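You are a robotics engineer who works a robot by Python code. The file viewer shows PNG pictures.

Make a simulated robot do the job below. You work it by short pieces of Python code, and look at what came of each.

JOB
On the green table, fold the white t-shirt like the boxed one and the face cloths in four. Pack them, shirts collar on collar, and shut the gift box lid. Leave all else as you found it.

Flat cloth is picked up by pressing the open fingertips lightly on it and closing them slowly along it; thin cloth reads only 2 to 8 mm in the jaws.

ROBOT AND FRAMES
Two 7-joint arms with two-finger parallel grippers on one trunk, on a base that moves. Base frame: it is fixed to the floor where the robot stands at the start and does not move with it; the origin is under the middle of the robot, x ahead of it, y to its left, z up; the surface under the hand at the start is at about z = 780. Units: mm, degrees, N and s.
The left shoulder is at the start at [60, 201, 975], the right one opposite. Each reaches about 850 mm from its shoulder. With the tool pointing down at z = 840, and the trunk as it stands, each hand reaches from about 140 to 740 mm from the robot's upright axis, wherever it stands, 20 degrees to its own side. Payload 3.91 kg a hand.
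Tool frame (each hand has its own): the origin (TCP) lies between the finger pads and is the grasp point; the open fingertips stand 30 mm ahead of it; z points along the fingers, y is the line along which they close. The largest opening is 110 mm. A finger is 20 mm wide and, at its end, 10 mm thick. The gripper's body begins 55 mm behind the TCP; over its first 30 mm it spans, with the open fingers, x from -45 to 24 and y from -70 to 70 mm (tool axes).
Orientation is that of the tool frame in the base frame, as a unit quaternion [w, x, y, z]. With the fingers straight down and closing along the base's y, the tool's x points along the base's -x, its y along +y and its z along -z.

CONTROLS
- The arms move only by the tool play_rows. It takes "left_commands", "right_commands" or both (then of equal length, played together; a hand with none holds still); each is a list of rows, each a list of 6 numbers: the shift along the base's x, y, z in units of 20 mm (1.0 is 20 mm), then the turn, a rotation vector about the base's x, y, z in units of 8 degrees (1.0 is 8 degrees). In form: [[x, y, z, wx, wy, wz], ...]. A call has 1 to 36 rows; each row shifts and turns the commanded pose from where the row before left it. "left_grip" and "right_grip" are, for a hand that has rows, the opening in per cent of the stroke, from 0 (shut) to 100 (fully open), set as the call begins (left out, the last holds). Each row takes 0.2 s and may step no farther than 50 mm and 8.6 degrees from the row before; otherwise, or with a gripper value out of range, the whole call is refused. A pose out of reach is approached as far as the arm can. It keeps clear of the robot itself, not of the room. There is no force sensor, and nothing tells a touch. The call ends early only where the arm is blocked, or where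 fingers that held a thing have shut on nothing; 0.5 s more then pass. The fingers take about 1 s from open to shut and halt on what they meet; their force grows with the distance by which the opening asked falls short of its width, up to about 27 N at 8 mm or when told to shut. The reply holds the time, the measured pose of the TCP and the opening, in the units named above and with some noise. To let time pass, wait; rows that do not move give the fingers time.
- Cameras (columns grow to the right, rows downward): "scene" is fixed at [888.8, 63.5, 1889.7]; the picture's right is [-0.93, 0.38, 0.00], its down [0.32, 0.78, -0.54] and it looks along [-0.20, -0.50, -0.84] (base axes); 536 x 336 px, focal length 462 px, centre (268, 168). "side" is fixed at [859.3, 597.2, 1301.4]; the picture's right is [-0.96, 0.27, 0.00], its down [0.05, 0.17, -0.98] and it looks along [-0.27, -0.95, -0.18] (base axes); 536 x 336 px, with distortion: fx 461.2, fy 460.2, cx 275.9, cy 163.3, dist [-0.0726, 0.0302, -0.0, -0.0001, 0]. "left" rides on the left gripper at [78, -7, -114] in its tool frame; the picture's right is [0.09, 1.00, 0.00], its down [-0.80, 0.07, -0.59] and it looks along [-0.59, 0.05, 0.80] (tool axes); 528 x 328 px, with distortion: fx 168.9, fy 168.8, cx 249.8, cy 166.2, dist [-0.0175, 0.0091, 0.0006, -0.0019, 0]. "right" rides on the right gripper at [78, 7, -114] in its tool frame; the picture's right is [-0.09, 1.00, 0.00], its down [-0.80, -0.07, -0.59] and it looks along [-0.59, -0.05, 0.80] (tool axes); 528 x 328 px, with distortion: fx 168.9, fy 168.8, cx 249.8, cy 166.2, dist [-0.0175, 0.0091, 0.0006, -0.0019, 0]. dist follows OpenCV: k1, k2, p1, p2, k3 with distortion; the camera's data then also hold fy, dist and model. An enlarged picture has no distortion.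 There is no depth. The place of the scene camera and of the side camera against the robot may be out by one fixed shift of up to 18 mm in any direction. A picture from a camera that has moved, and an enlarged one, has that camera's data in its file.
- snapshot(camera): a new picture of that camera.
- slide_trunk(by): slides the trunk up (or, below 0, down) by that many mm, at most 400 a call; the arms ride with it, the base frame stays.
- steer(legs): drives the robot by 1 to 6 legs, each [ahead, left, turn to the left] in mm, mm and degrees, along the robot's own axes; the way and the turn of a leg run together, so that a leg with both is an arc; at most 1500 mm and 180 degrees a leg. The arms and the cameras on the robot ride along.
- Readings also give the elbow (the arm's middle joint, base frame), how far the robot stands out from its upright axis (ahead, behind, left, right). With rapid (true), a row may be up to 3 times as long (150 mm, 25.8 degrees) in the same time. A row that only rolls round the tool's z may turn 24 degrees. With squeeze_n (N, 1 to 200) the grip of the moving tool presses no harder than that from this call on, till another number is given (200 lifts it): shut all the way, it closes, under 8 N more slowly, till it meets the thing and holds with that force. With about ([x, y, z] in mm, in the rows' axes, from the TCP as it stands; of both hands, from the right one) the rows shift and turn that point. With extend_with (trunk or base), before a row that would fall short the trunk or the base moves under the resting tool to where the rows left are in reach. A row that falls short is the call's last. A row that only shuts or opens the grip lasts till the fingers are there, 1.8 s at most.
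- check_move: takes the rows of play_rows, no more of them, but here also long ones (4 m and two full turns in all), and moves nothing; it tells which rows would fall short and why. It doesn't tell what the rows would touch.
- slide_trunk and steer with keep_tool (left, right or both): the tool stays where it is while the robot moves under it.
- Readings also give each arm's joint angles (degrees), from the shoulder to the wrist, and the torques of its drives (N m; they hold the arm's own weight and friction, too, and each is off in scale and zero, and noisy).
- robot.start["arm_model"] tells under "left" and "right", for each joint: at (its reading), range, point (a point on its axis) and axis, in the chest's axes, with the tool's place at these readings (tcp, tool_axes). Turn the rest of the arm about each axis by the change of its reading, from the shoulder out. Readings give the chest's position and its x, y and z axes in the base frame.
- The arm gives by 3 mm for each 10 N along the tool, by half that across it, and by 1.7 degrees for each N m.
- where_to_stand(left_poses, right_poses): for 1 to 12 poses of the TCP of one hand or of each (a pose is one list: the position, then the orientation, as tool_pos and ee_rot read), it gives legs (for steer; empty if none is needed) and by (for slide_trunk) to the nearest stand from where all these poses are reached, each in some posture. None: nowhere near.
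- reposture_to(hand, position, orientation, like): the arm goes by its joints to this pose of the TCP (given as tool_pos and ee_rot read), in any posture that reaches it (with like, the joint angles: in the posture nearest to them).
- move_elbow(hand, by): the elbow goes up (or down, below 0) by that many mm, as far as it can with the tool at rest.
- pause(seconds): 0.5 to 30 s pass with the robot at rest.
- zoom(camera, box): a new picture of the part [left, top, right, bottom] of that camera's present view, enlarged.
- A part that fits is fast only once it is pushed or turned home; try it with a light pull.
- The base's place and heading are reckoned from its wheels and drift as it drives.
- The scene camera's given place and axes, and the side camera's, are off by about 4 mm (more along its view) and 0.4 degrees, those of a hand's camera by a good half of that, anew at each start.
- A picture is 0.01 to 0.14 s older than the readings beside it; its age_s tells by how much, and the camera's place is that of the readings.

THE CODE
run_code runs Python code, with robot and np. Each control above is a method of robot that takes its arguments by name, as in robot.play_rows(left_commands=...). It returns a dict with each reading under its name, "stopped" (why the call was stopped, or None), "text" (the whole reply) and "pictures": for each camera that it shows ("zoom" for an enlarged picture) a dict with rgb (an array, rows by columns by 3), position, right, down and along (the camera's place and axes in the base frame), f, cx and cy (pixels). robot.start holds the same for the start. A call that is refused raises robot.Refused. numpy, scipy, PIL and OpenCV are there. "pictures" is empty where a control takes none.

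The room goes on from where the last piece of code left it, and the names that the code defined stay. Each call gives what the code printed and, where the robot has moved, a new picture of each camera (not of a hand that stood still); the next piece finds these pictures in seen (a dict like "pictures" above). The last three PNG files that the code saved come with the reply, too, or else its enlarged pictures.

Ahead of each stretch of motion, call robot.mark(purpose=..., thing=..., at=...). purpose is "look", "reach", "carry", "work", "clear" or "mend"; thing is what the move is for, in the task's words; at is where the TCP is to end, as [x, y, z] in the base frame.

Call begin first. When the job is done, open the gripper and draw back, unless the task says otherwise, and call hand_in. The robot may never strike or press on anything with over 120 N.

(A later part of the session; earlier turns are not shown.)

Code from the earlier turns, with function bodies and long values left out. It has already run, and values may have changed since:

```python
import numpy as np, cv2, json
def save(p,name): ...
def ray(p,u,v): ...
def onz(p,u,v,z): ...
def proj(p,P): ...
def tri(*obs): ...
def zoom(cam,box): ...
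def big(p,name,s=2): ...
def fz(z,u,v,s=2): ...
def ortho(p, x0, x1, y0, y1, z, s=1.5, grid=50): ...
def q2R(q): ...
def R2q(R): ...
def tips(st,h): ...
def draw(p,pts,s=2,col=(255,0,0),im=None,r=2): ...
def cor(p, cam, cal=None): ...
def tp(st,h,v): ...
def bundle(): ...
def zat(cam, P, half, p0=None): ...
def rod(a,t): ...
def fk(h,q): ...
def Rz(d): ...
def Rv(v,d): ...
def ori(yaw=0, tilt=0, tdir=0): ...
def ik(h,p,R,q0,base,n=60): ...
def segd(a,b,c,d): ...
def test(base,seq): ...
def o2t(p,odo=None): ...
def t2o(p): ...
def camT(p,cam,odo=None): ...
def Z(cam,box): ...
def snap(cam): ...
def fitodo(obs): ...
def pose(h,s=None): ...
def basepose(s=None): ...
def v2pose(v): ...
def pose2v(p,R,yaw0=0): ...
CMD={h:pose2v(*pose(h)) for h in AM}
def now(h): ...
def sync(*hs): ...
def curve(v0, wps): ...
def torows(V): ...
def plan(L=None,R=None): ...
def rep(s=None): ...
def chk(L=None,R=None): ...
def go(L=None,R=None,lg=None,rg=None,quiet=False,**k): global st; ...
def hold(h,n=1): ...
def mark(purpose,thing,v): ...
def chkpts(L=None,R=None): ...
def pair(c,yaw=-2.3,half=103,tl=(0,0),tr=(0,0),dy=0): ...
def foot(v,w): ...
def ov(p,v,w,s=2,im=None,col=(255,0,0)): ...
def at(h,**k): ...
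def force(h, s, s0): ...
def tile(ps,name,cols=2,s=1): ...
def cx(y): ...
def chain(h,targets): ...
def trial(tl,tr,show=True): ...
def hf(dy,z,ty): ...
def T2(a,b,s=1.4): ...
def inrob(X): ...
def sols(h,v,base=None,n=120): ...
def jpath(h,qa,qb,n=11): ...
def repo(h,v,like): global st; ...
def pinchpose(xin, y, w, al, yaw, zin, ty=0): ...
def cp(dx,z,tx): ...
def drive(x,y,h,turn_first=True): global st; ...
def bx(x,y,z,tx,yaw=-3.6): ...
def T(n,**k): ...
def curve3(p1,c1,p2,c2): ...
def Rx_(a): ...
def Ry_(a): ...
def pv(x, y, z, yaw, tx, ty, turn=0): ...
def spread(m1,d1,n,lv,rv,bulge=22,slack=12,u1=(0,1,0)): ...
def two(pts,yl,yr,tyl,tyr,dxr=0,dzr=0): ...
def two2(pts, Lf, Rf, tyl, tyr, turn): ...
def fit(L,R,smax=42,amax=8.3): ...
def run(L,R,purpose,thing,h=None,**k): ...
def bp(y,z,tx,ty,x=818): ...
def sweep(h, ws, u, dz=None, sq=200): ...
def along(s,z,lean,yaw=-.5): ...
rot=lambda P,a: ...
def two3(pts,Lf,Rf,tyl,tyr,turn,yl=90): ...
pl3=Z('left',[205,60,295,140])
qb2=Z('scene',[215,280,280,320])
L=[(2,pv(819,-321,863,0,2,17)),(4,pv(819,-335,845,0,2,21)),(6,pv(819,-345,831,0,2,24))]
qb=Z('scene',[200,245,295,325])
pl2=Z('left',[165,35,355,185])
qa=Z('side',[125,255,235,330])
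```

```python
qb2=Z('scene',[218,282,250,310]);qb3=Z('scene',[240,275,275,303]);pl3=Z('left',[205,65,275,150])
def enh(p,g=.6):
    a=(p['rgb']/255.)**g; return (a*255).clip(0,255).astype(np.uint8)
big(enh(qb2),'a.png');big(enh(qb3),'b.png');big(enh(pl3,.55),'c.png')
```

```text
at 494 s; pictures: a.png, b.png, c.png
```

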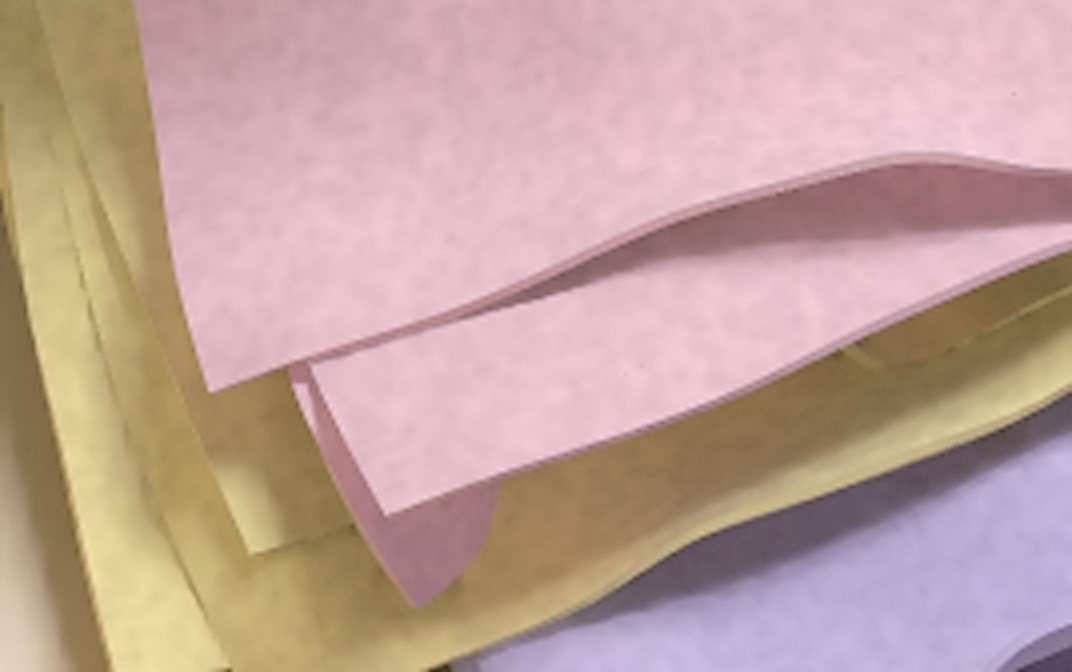

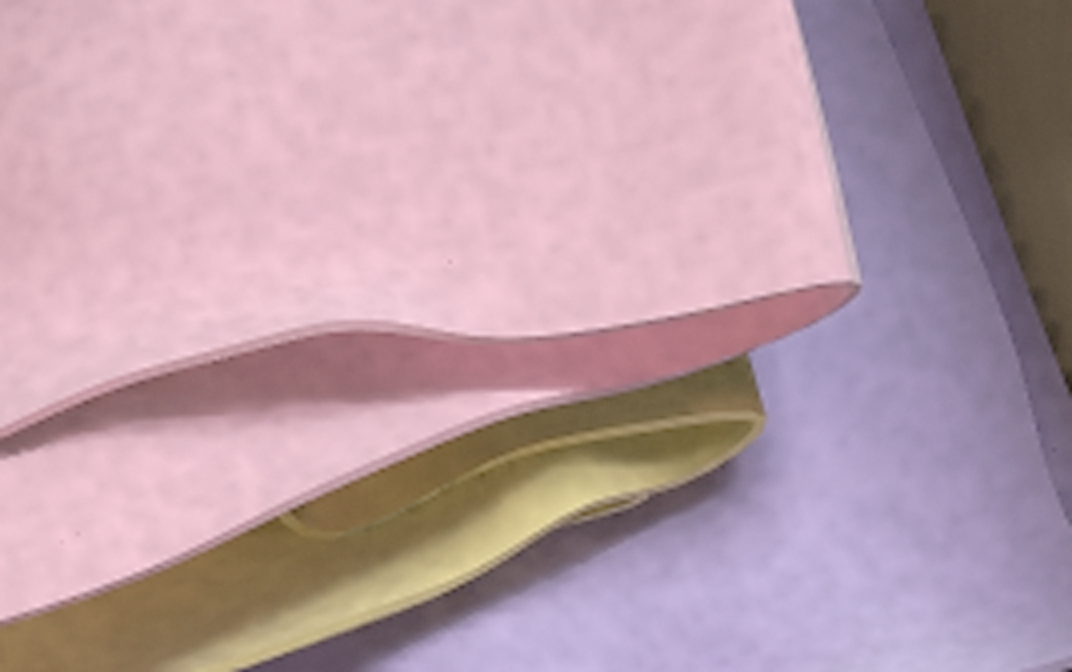

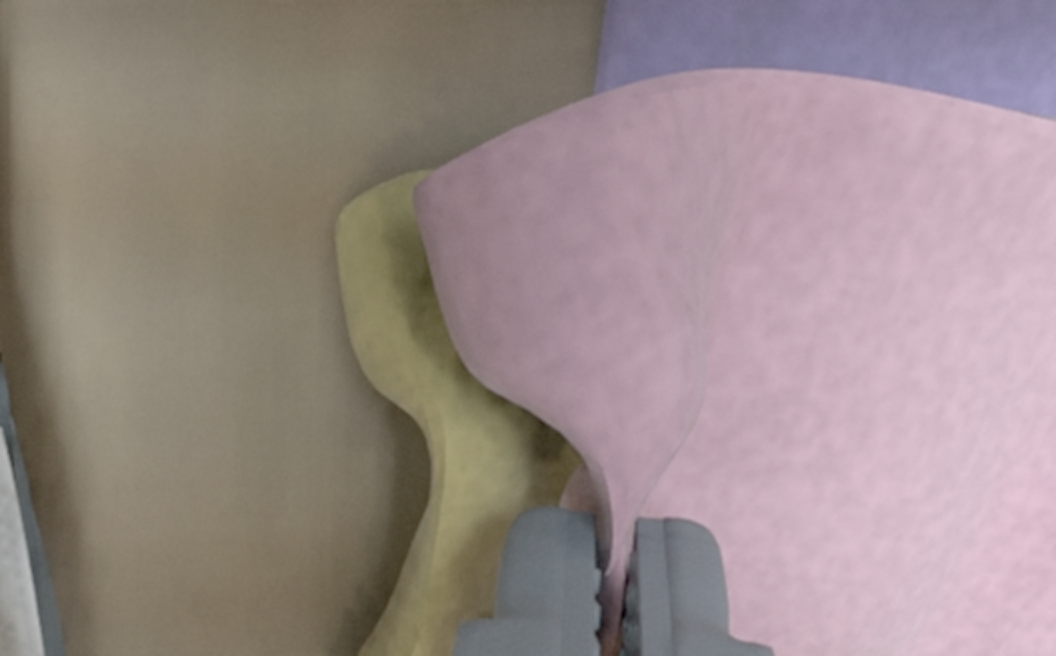

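```python
L=[(2,pv(819,-330,855,0,2,20)),(5,pv(819,-288,905,0,3,14)),(9,pv(819,-238,955,0,6,8))]
run(L,None,'mend','pink face cloth (folded)',h='left')
robot.pause(seconds=0.6)
qb=Z('scene',[195,225,305,330]);qa=Z('side',[110,225,245,335]);pl2=Z('left',[165,35,355,185])
big(qb,'a.png');big(qa,'b.png');big(pl2,'c.png')
```

```text
left_commands 9 max step 24.3 2.2
every row is in reach
l tip [818.1, -238.0, 957.0, 0.5, 6.0, 7.9] off [-0.9, 0.0, 2.0] w 3.4 q [-10, 56, -28, 32, -4, 87, -5] tq [-7.61, -19.71, -0.25, -6.63]
r tip [469.7, -860.6, 919.7, 51.4, 7.6, 22.2] off [-0.3, -0.6, -0.3] w 27.9 q [58, -2, 23, 112, 8, 65, -91] tq [-2.24, -9.67, 2.11, -4.88]
t 496.3 chest z 974.0 stopped None
at 497 s; pictures: scene, left, side, a.png, b.png, c.png
```

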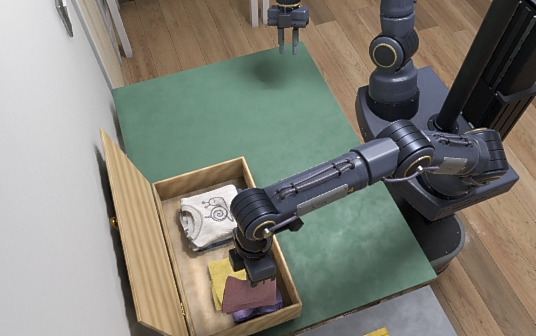

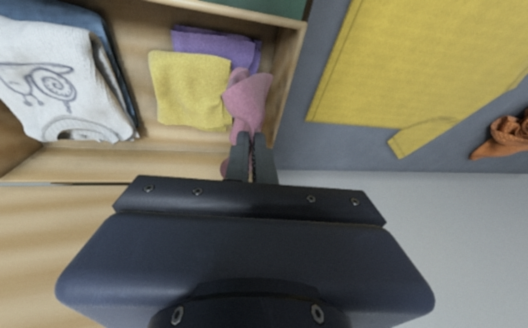

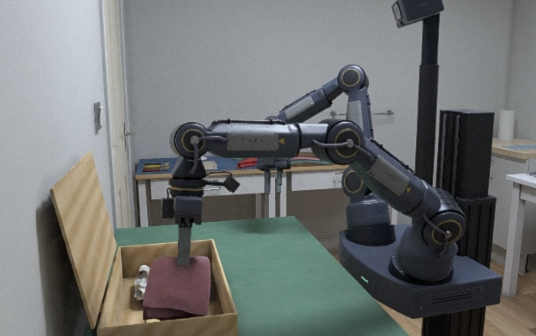

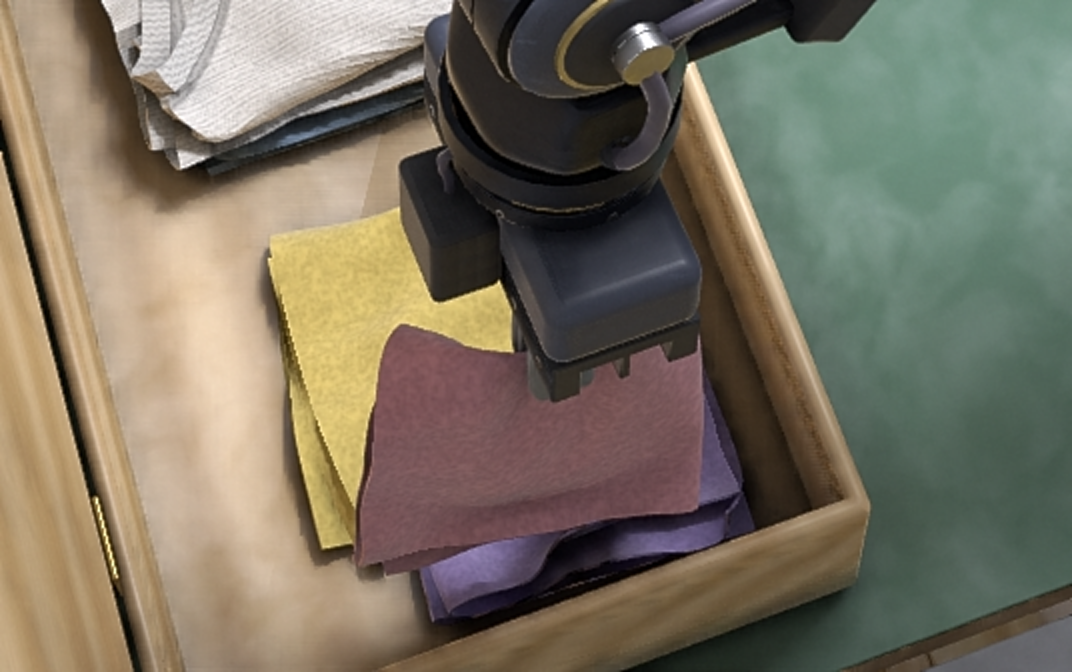

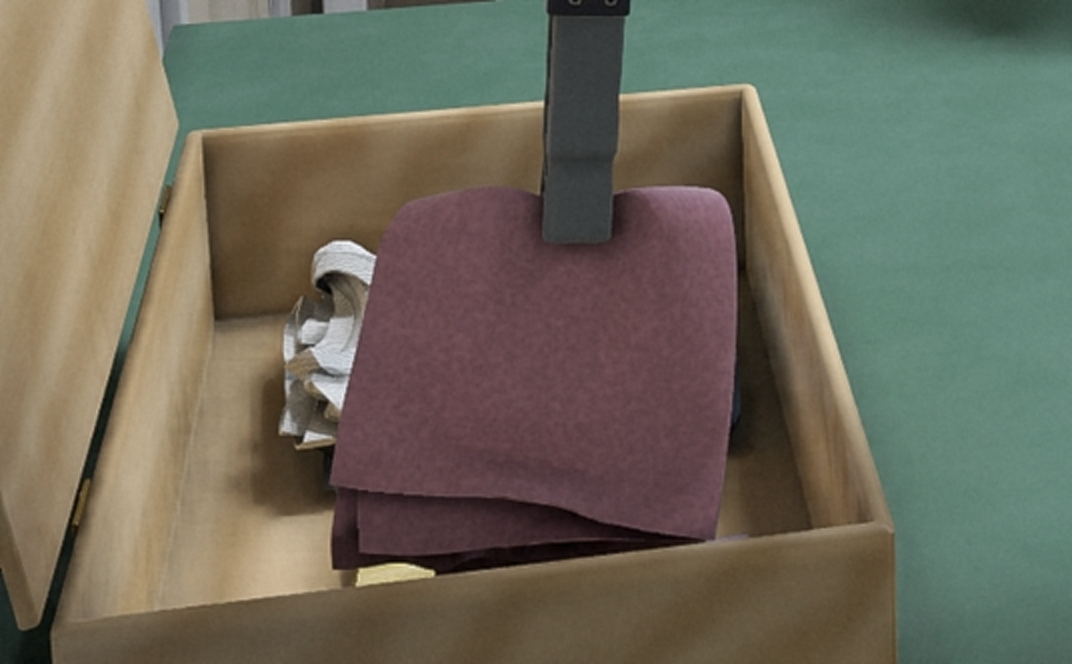

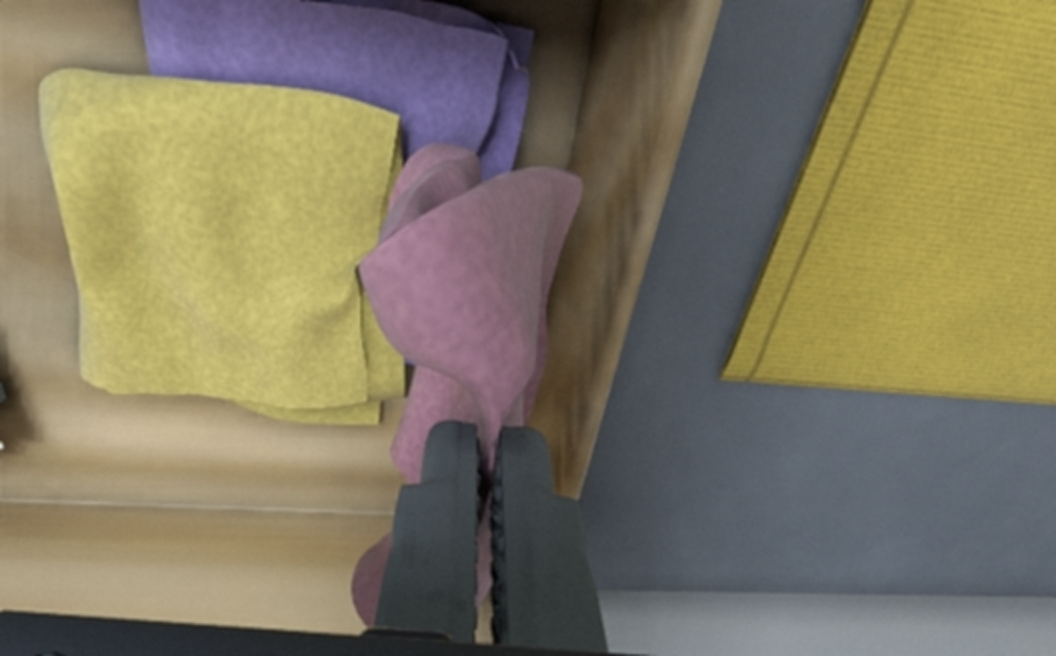

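```python
qa2=Z('side',[140,300,215,330]);pl3=Z('left',[205,55,290,150])
big(enh(qa2,.5),'a.png');big(enh(pl3,.8),'b.png')
for z in(825,835,845): print(z,onz(*fz(pl2,392,445),z).round(),onz(*fz(pl2,440,145),z).round(),onz(*fz(pl2,479,158),z).round(),onz(*fz(pl2,581,182),z+25).round())
pr=snap('right');big(pr,'c.png')
```

```text
825 [ 898. -252.  825.] [ 785. -239.  825.] [ 787. -226.  825.] [ 786. -197.  850.]
835 [ 892. -252.  835.] [ 783. -240.  835.] [ 785. -227.  835.] [ 784. -200.  860.]
845 [ 885. -253.  845.] [ 780. -241.  845.] [ 783. -229.  845.] [ 781. -203.  870.]
at 498 s; pictures: a.png, b.png, c.png
```

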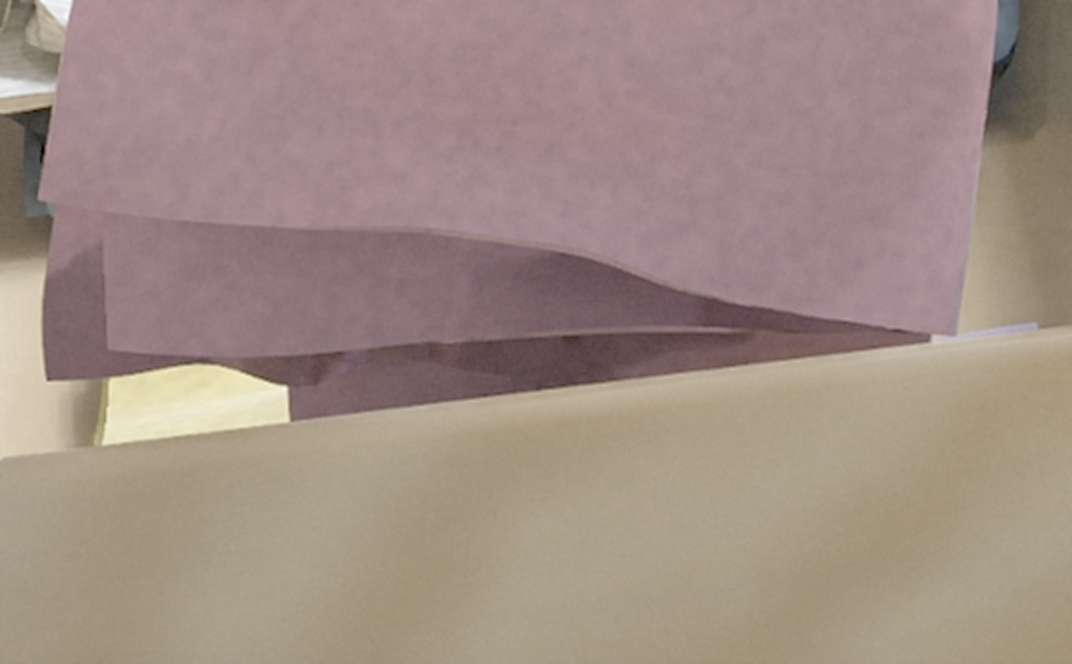

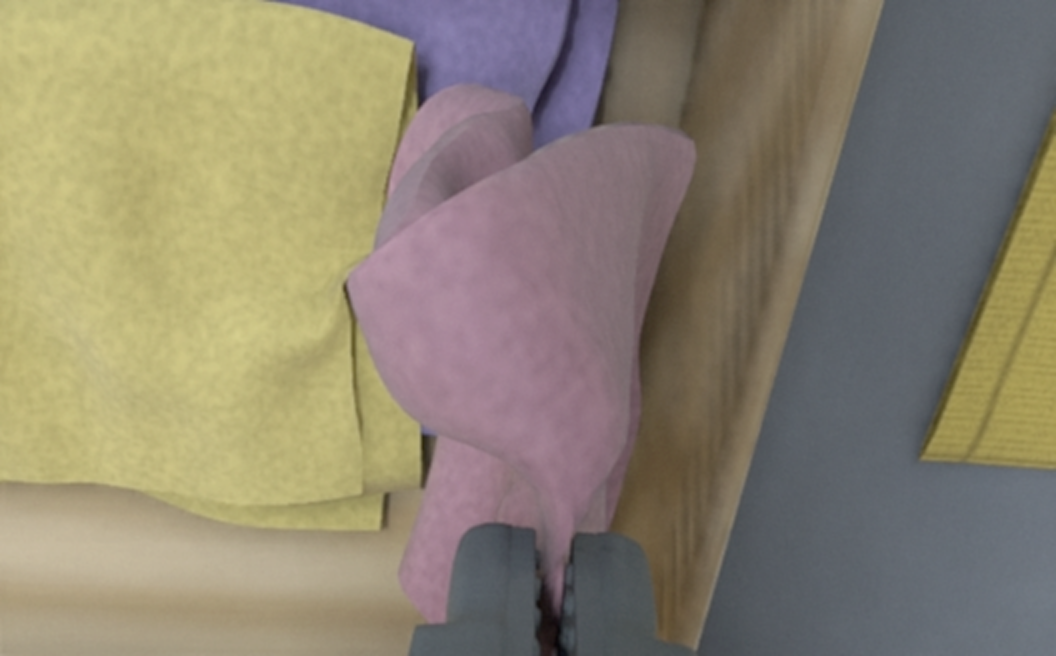

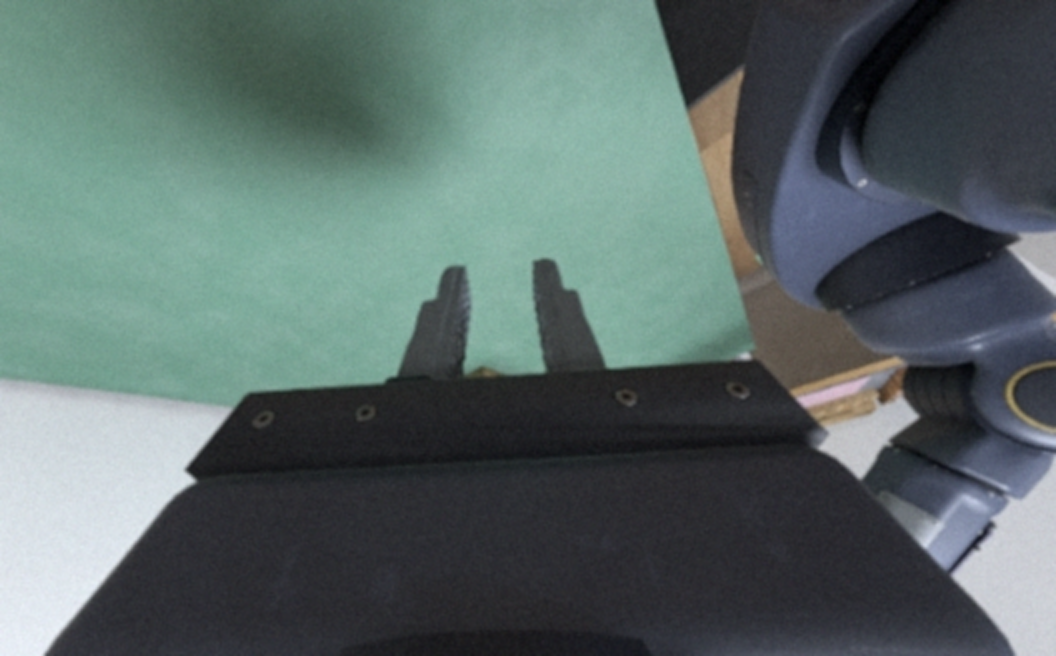

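```python
L=[(2,pv(819,-242,942,0,4,11)),(5,pv(819,-272,931,0,3,14)),(8,pv(819,-302,922,0,3,16)),(11,pv(819,-326,910,0,2,18))]
run(L,None,'carry','pink face cloth (folded)',h='left')
qb=Z('scene',[200,245,295,325]);qa=Z('side',[125,255,235,330]);pl2=Z('left',[185,45,335,175])
big(enh(qb,.8),'a.png');big(qa,'b.png');big(enh(pl2,.8),'c.png')
```

```text
left_commands 11 max step 12.6 1.9
every row is in reach
l tip [817.8, -325.9, 912.2, 0.0, 2.2, 17.8] off [-1.2, 0.1, 2.2] w 3.4 q [-20, 66, -34, 31, -7, 88, 5] tq [-7.83, -21.24, -1.27, -6.42]
r tip [469.7, -860.9, 919.5, 51.4, 7.6, 22.2] off [-0.3, -0.9, -0.5] w 27.9 q [58, -2, 23, 112, 8, 65, -91] tq [-2.03, -9.6, 1.85, -4.8]
t 500.8 chest z 973.9 stopped None
at 501 s; pictures: scene, left, side, a.png, b.png, c.png
```

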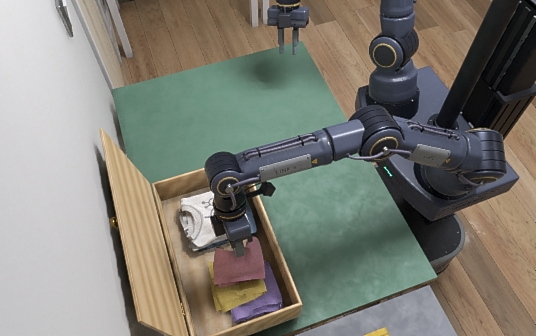

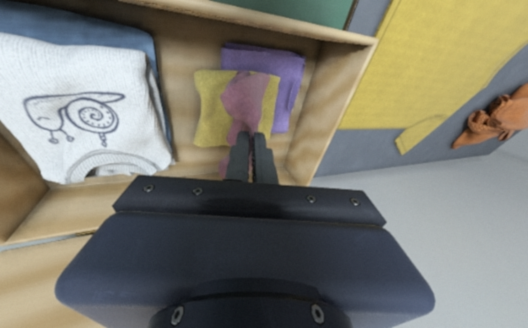

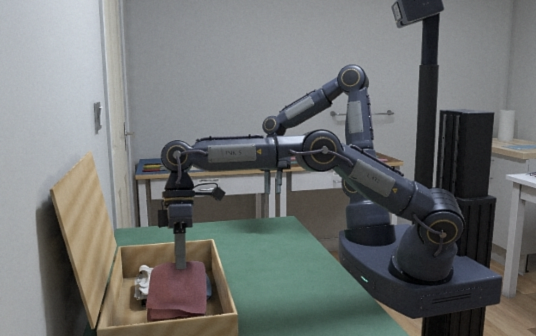

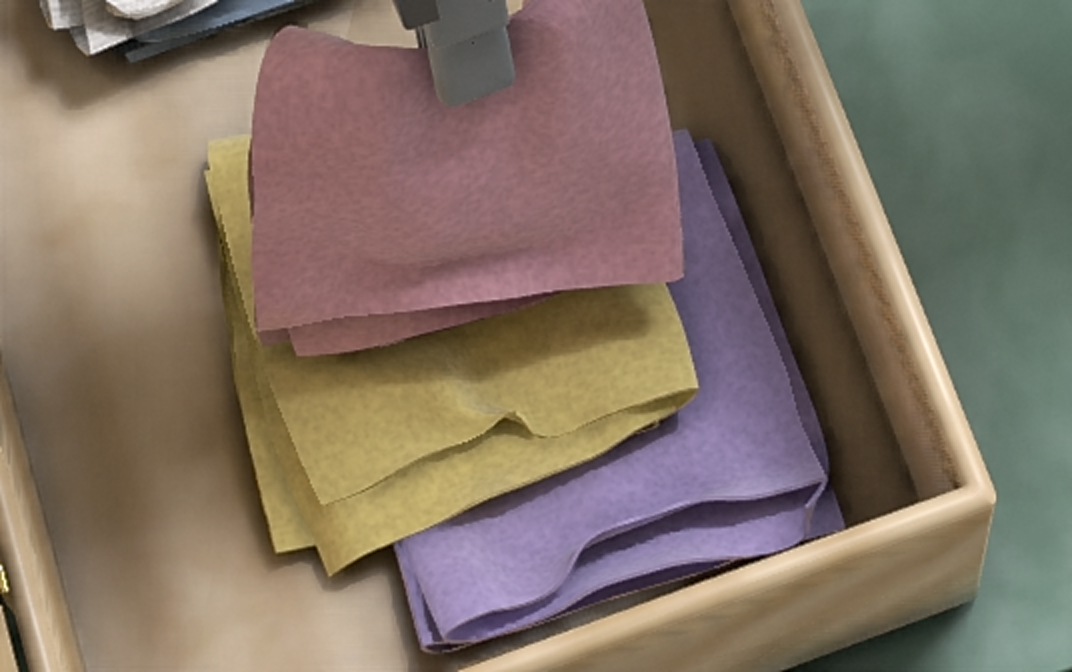

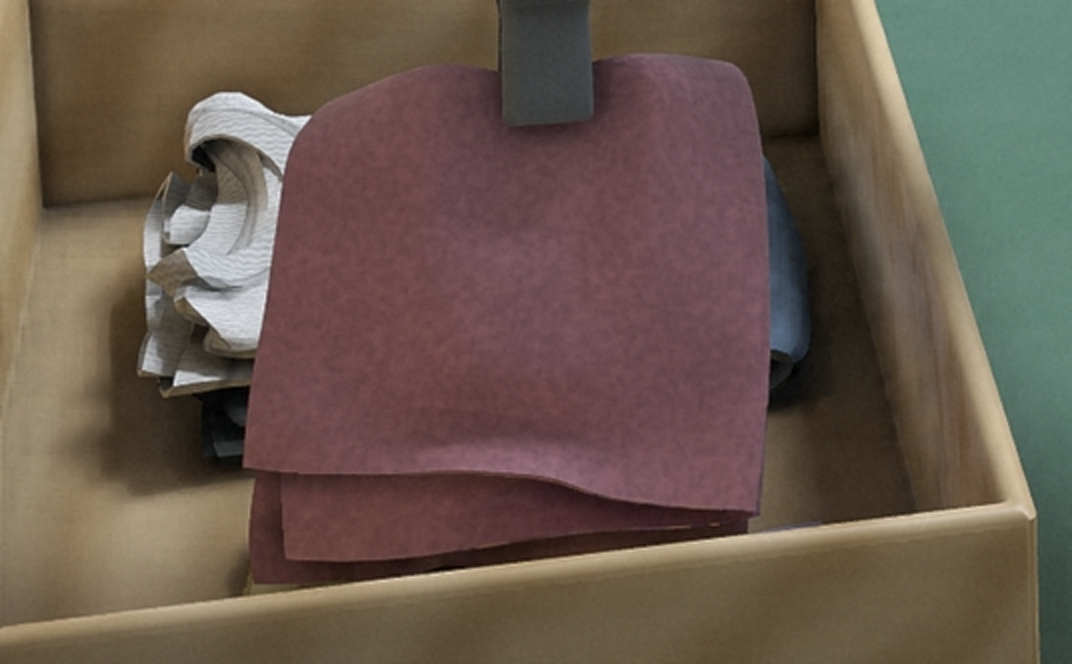

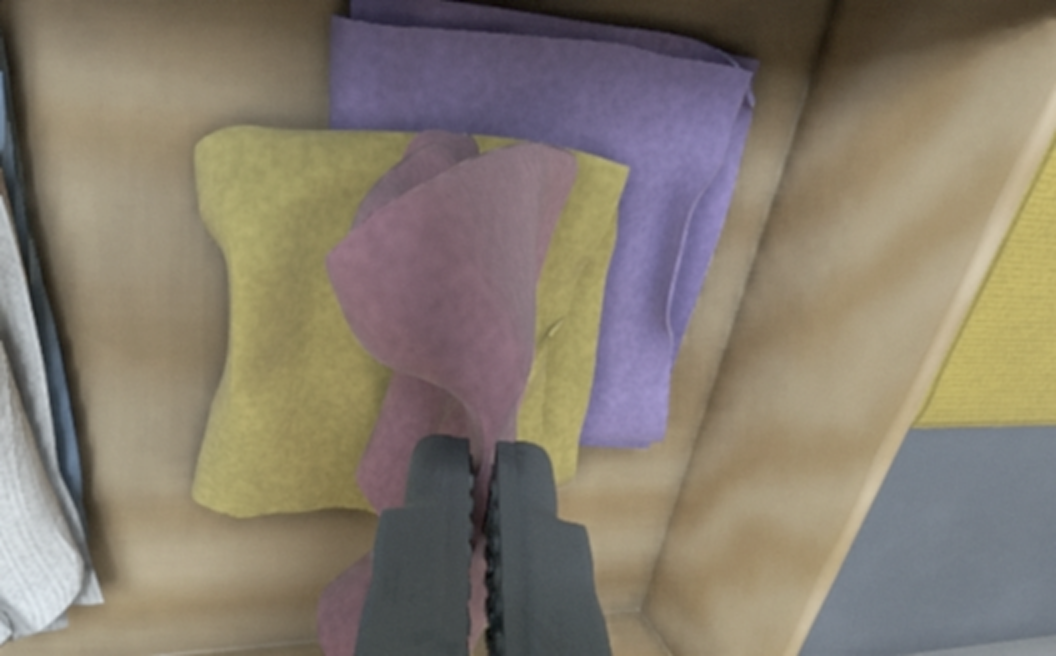

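```python
L=[(3,pv(815,-322,965,0,6,12)),(6,pv(785,-345,1022,0,8,6)),(11,pv(675,-490,1028,0,5,0)),(16,pv(560,-680,965,0,1,-8)),(20,pv(516,-742,918,0,0,-14))]
run(L,None,'mend','pink face cloth (folded)',h='left',quiet=True)
L=[(3,pv(516,-715,896,0,0,-17)),(6,pv(516,-670,880,0,0,-20)),(9,pv(516,-620,868,0,0,-22)),(12,pv(516,-580,852,0,0,-24)),(15,pv(516,-548,826,0,0,-26))]
run(L,None,'mend','pink face cloth (folded)',h='left')
pa=Z('side',[230,205,330,285]); pb=Z('scene',[260,105,350,190]); pl2=Z('left',[130,30,340,190]);pr=snap('right')
big(pa,'a.png');big(pb,'b.png');big(pl2,'c.png')
```

```text
left_commands 26 max step 36.1 2.1
every row is in reach
left_commands 15 max step 18.0 1.1
every row is in reach
l tip [514.4, -547.3, 827.5, -0.0, -0.2, -25.7] off [-1.6, 0.7, 1.5] w 3.4 q [-33, 32, -10, 117, 22, 30, 6] tq [-4.56, -10.76, 1.02, -4.76]
r tip [469.6, -861.0, 919.5, 51.4, 7.6, 22.2] off [-0.4, -1.0, -0.5] w 27.9 q [57, -2, 23, 112, 8, 65, -91] tq [-2.21, -9.53, 2.13, -5.07]
t 510.3 chest z 974.2 stopped None
at 510 s; pictures: scene, left, side, a.png, b.png, c.png
```

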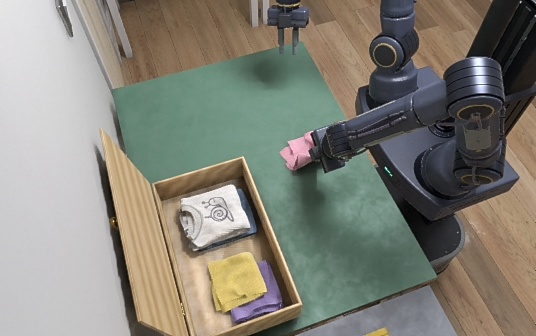

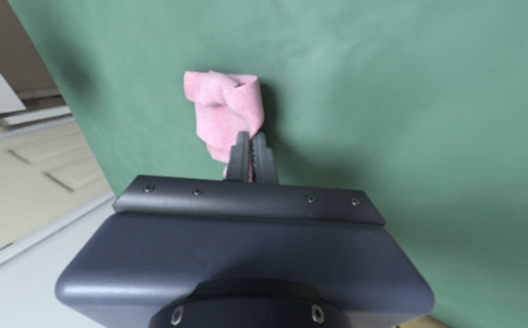

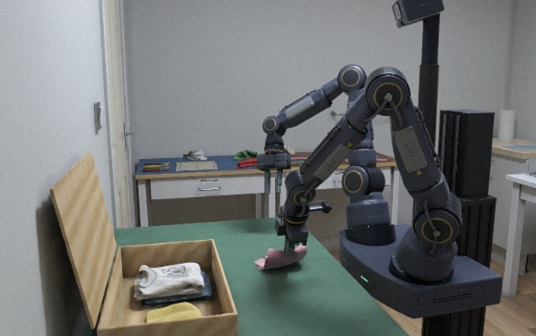

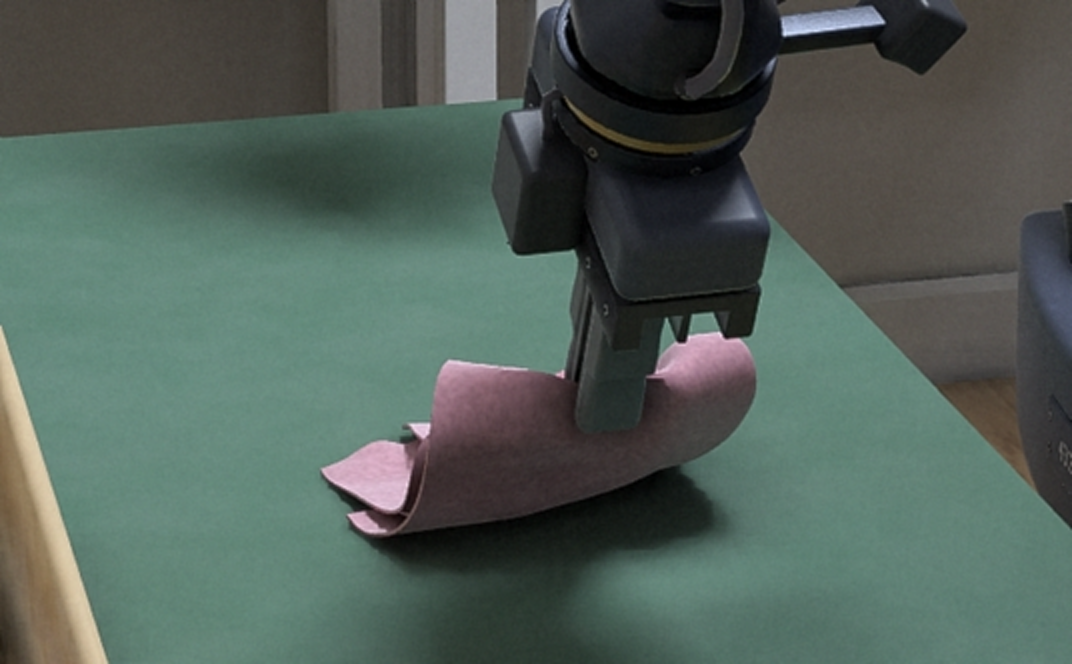

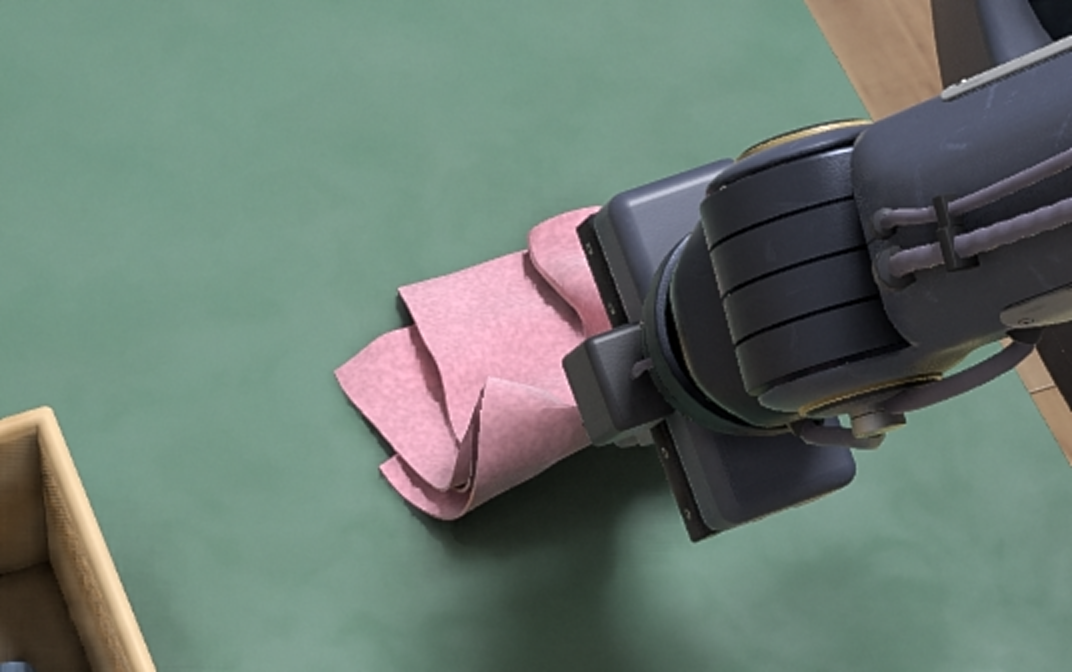

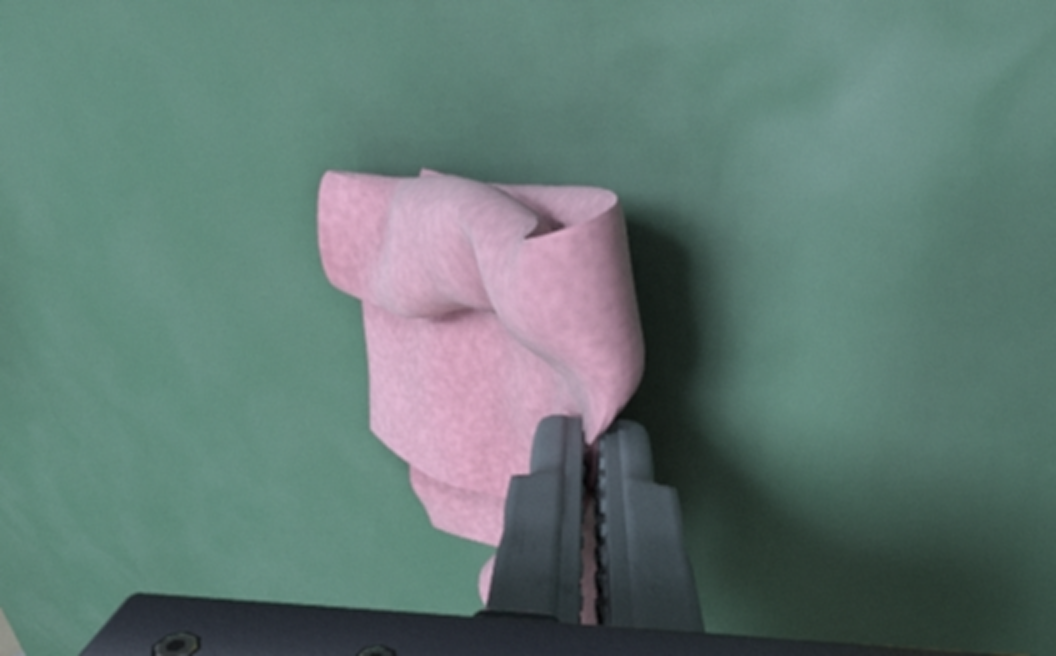

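```python
L=[(3,pv(516,-526,799,0,0,-27))]
run(L,None,'mend','pink face cloth (folded)',h='left',quiet=True)
L=[(3,CMD['left'].copy()),(5,pv(516,-508,795,0,0,-19)),(7,pv(516,-488,794,0,0,-12)),(9,pv(520,-472,830,0,0,-10)),(13,pv(545,-420,915,-10,3,-14))]
run(L,None,'clear','pink face cloth (folded)',h='left',lg=26)
pa=Z('side',[245,235,325,295]); pb=Z('scene',[270,125,345,195]); pl2=Z('left',[90,30,300,190])
big(pa,'a.png');big(pb,'b.png');big(pl2,'c.png')
```

```text
left_commands 3 max step 14.9 0.4
every row is in reach
left_commands 13 max step 31.7 4.9
every row is in reach
l tip [543.8, -419.1, 916.8, -10.3, 3.1, -13.9] off [-1.2, 0.9, 1.8] w 26.2 q [-43, 16, -30, 111, 2, 53, 2] tq [-4.02, -6.4, 1.0, -5.83]
r tip [469.8, -860.7, 919.5, 51.4, 7.6, 22.2] off [-0.2, -0.7, -0.5] w 27.9 q [57, -2, 23, 112, 7, 65, -91] tq [-2.01, -10.35, 1.96, -4.64]
t 514.8 chest z 974.6 stopped None
at 515 s; pictures: scene, left, side, a.png, b.png, c.png
```

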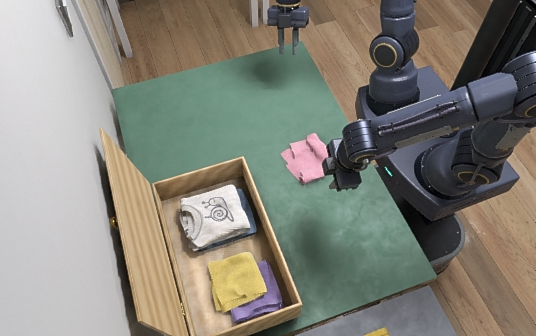

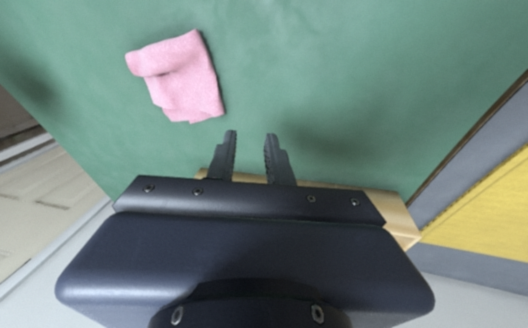

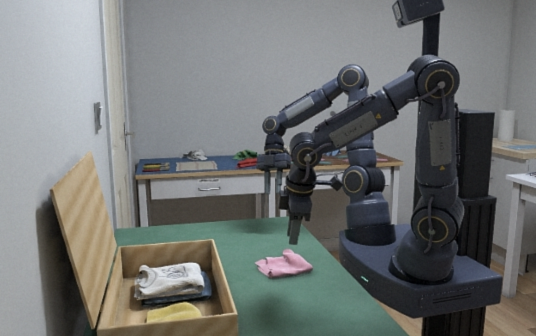

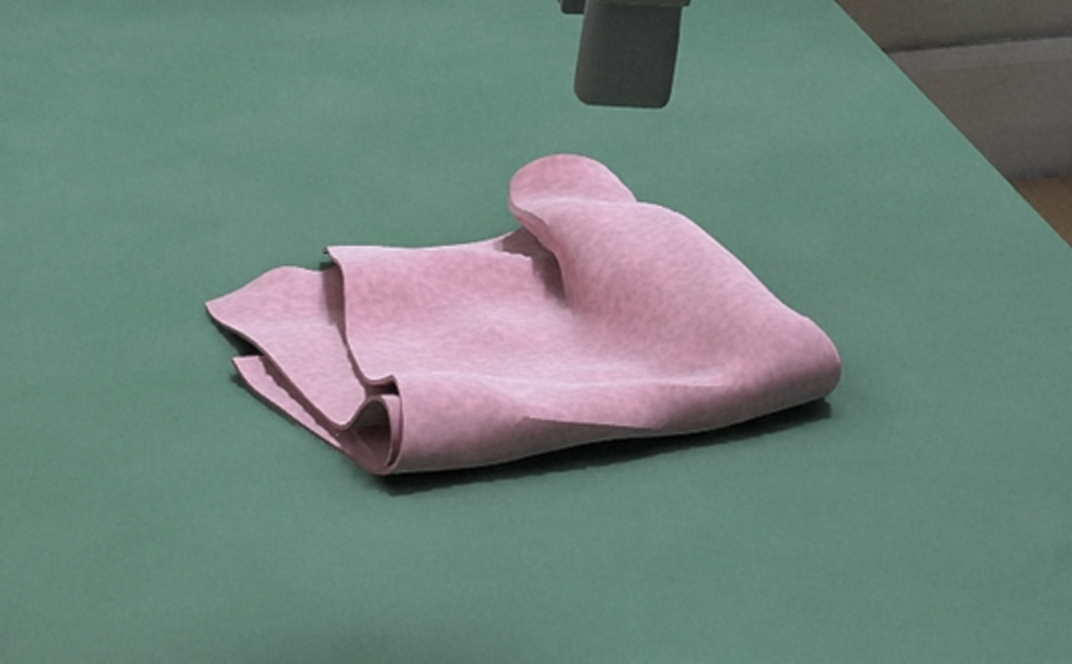

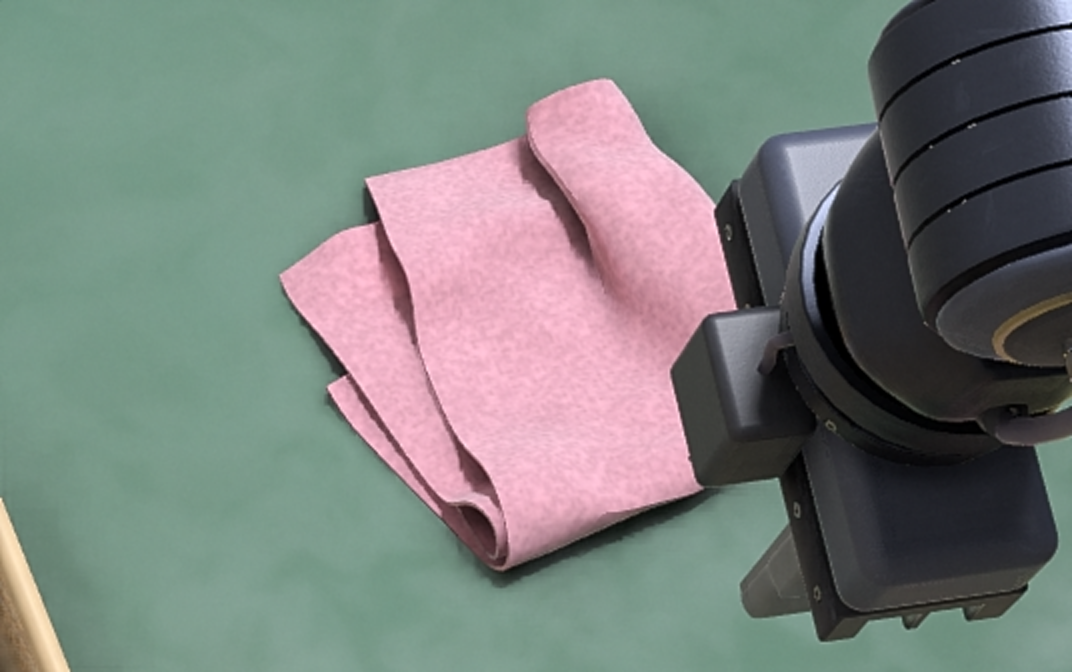

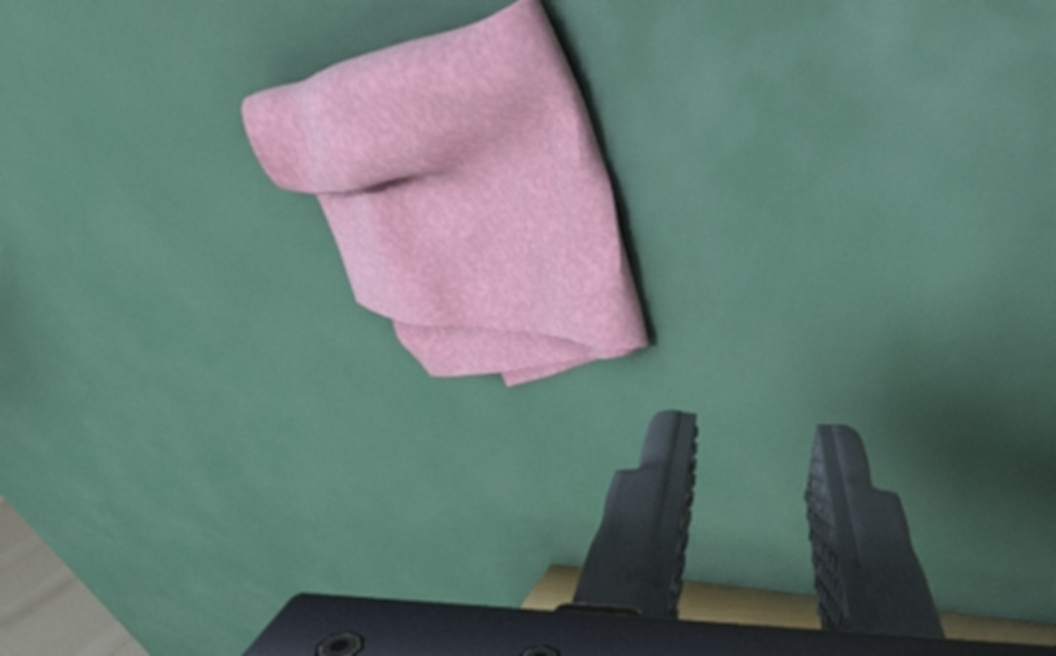

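```python
P4=T('L4',pa=(327,248),pb=(367,179),pl2=(358,302))
P3=T('L3',pa=(206,304),pb=(281,275),pl2=(430,375))
P1=T('L1',pa=(233,360),pb=(329,388),pl2=(507,386))
for n,q in[('L4 hem',(450,158)),('L4 hem2',(525,138)),('L4 side',(395,255)),('L4 side2',(413,320)),('L3 hem',(330,236)),('L3 hem2',(378,223)),('L3 side',(345,368))]:
    print(n,onz(*fz(pb,*q),787).round())
pb2=Z('scene',[275,135,310,170]);big(pb2,'a.png')
pa2=Z('side',[250,250,285,280]);big(pa2,'b.png')
pr=snap('right');pr2=Z('right',[260,120,360,190]);big(pr2,'c.png')
```

```text
L4 [552.0, -644.0, 781.0] [0.9, 0.2, 0.7]
L3 [590.0, -624.0, 778.0] [0.6, 0.4, 1.0]
L1 [593.0, -579.0, 781.0] [0.7, 0.7, 1.3]
L4 hem [ 527. -638.  787.]
L4 hem2 [ 503. -636.  787.]
L4 side [ 558. -611.  787.]
L4 side2 [ 562. -588.  787.]
L3 hem [ 573. -625.  787.]
L3 hem2 [ 558. -624.  787.]
L3 side [ 588. -580.  787.]
at 515 s; pictures: a.png, b.png, c.png
```

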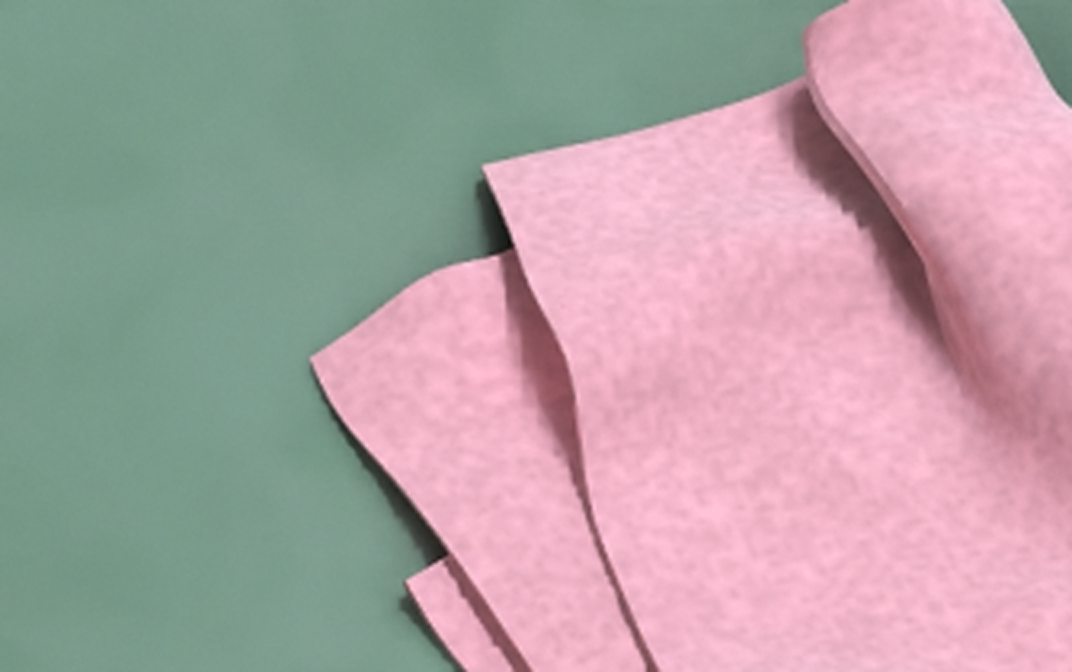

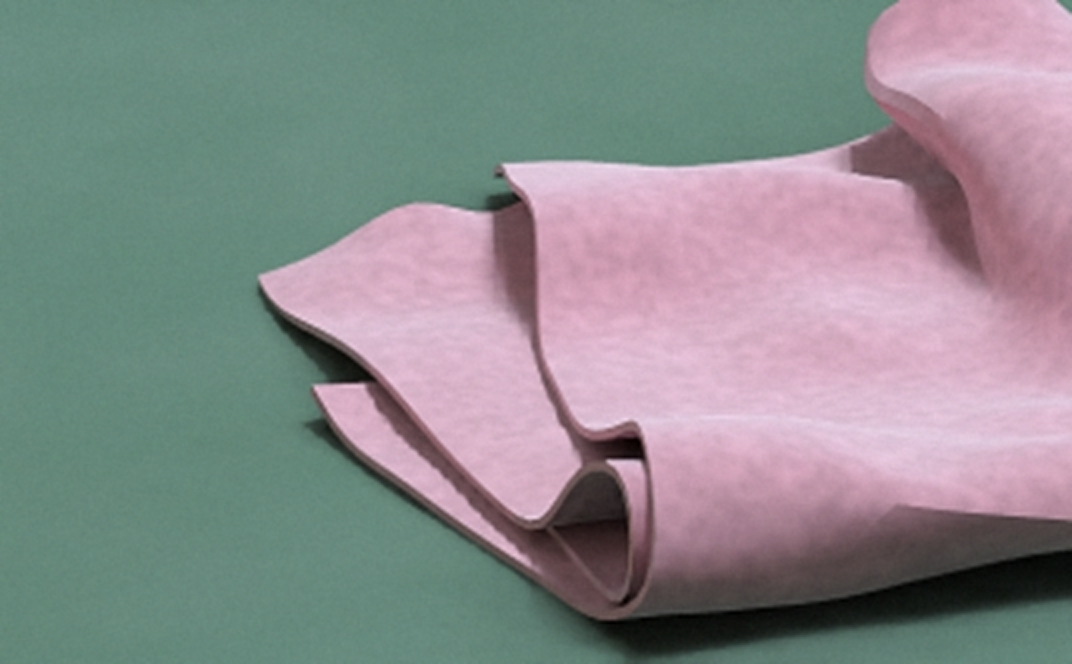

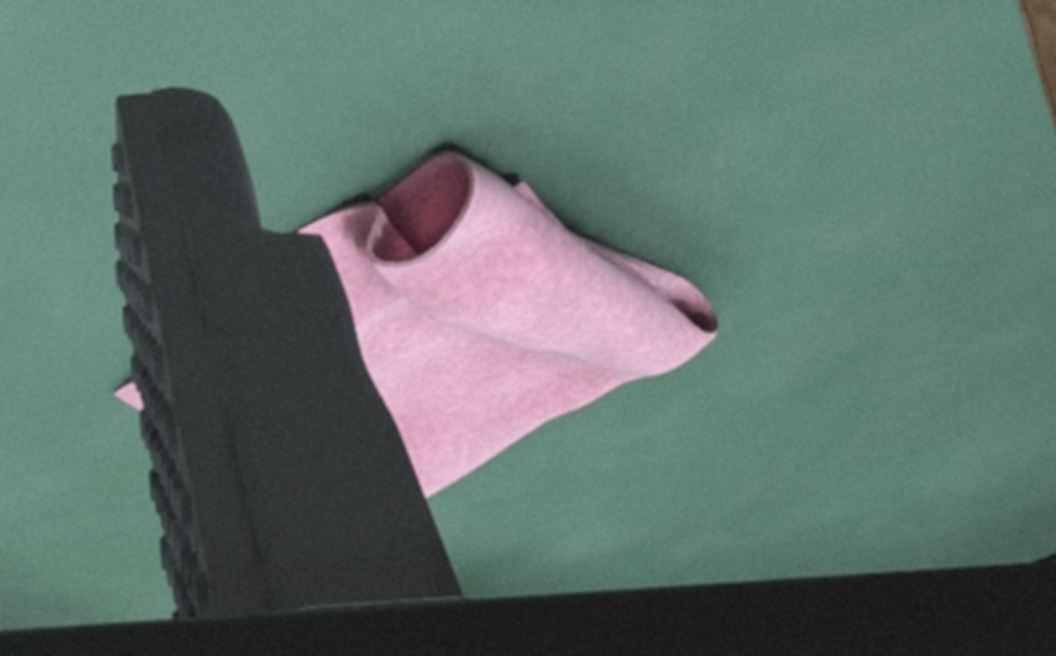

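```python
ud=np.array([np.cos(np.radians(126)),np.sin(np.radians(126))]);c=np.array([552,-643.5])+5*ud+[1.1,-.3]
v=pv(c[0],c[1],778.4,36,0,0)
L=[(5,pv(548,-550,885,15,1,-6)),(9,pv(c[0],c[1]+4,835,34,0,0)),(11,pv(c[0],c[1],795,36,0,0)),(12,pv(c[0],c[1],784,36,0,0)),(13,v)]
run(L,None,'mend','pink face cloth corner',h='left',lg=34)
pl2=Z('left',[190,70,330,190]);big(pl2,'a.png')
go(hold('left'),lg=0,squeeze_n=7.8)
pl3=Z('left',[190,70,330,190]);big(pl3,'b.png')
pa=Z('side',[245,235,325,295]);big(pa,'c.png')
```

```text
left_commands 13 max step 31.7 6.2
every row is in reach
l tip [548.5, -639.3, 782.7, 36.0, 0.1, 0.3] off [-1.6, 0.5, 4.3] w 34.3 q [-63, 62, -31, 87, 16, 51, 68] tq [-3.5, -13.48, -0.99, -4.15]
r tip [469.4, -861.0, 919.7, 51.4, 7.6, 22.2] off [-0.6, -1.0, -0.3] w 27.9 q [57, -2, 23, 112, 7, 65, -90] tq [-2.15, -9.02, 1.99, -4.83]
t 517.7 chest z 974.5 stopped None
l tip [548.4, -639.1, 782.7, 36.2, 0.0, -0.1] off [-1.8, 0.7, 4.3] w 2.7 q [-63, 62, -30, 88, 16, 50, 68] tq [-3.13, -13.57, -1.38, -3.45]
r tip [469.5, -861.2, 919.5, 51.4, 7.6, 22.2] off [-0.5, -1.2, -0.5] w 27.9 q [57, -2, 23, 112, 7, 65, -90] tq [-2.11, -9.93, 2.04, -4.87]
t 521.5 chest z 974.3 stopped None
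at 522 s; pictures: scene, left, side, a.png, b.png, c.png
```

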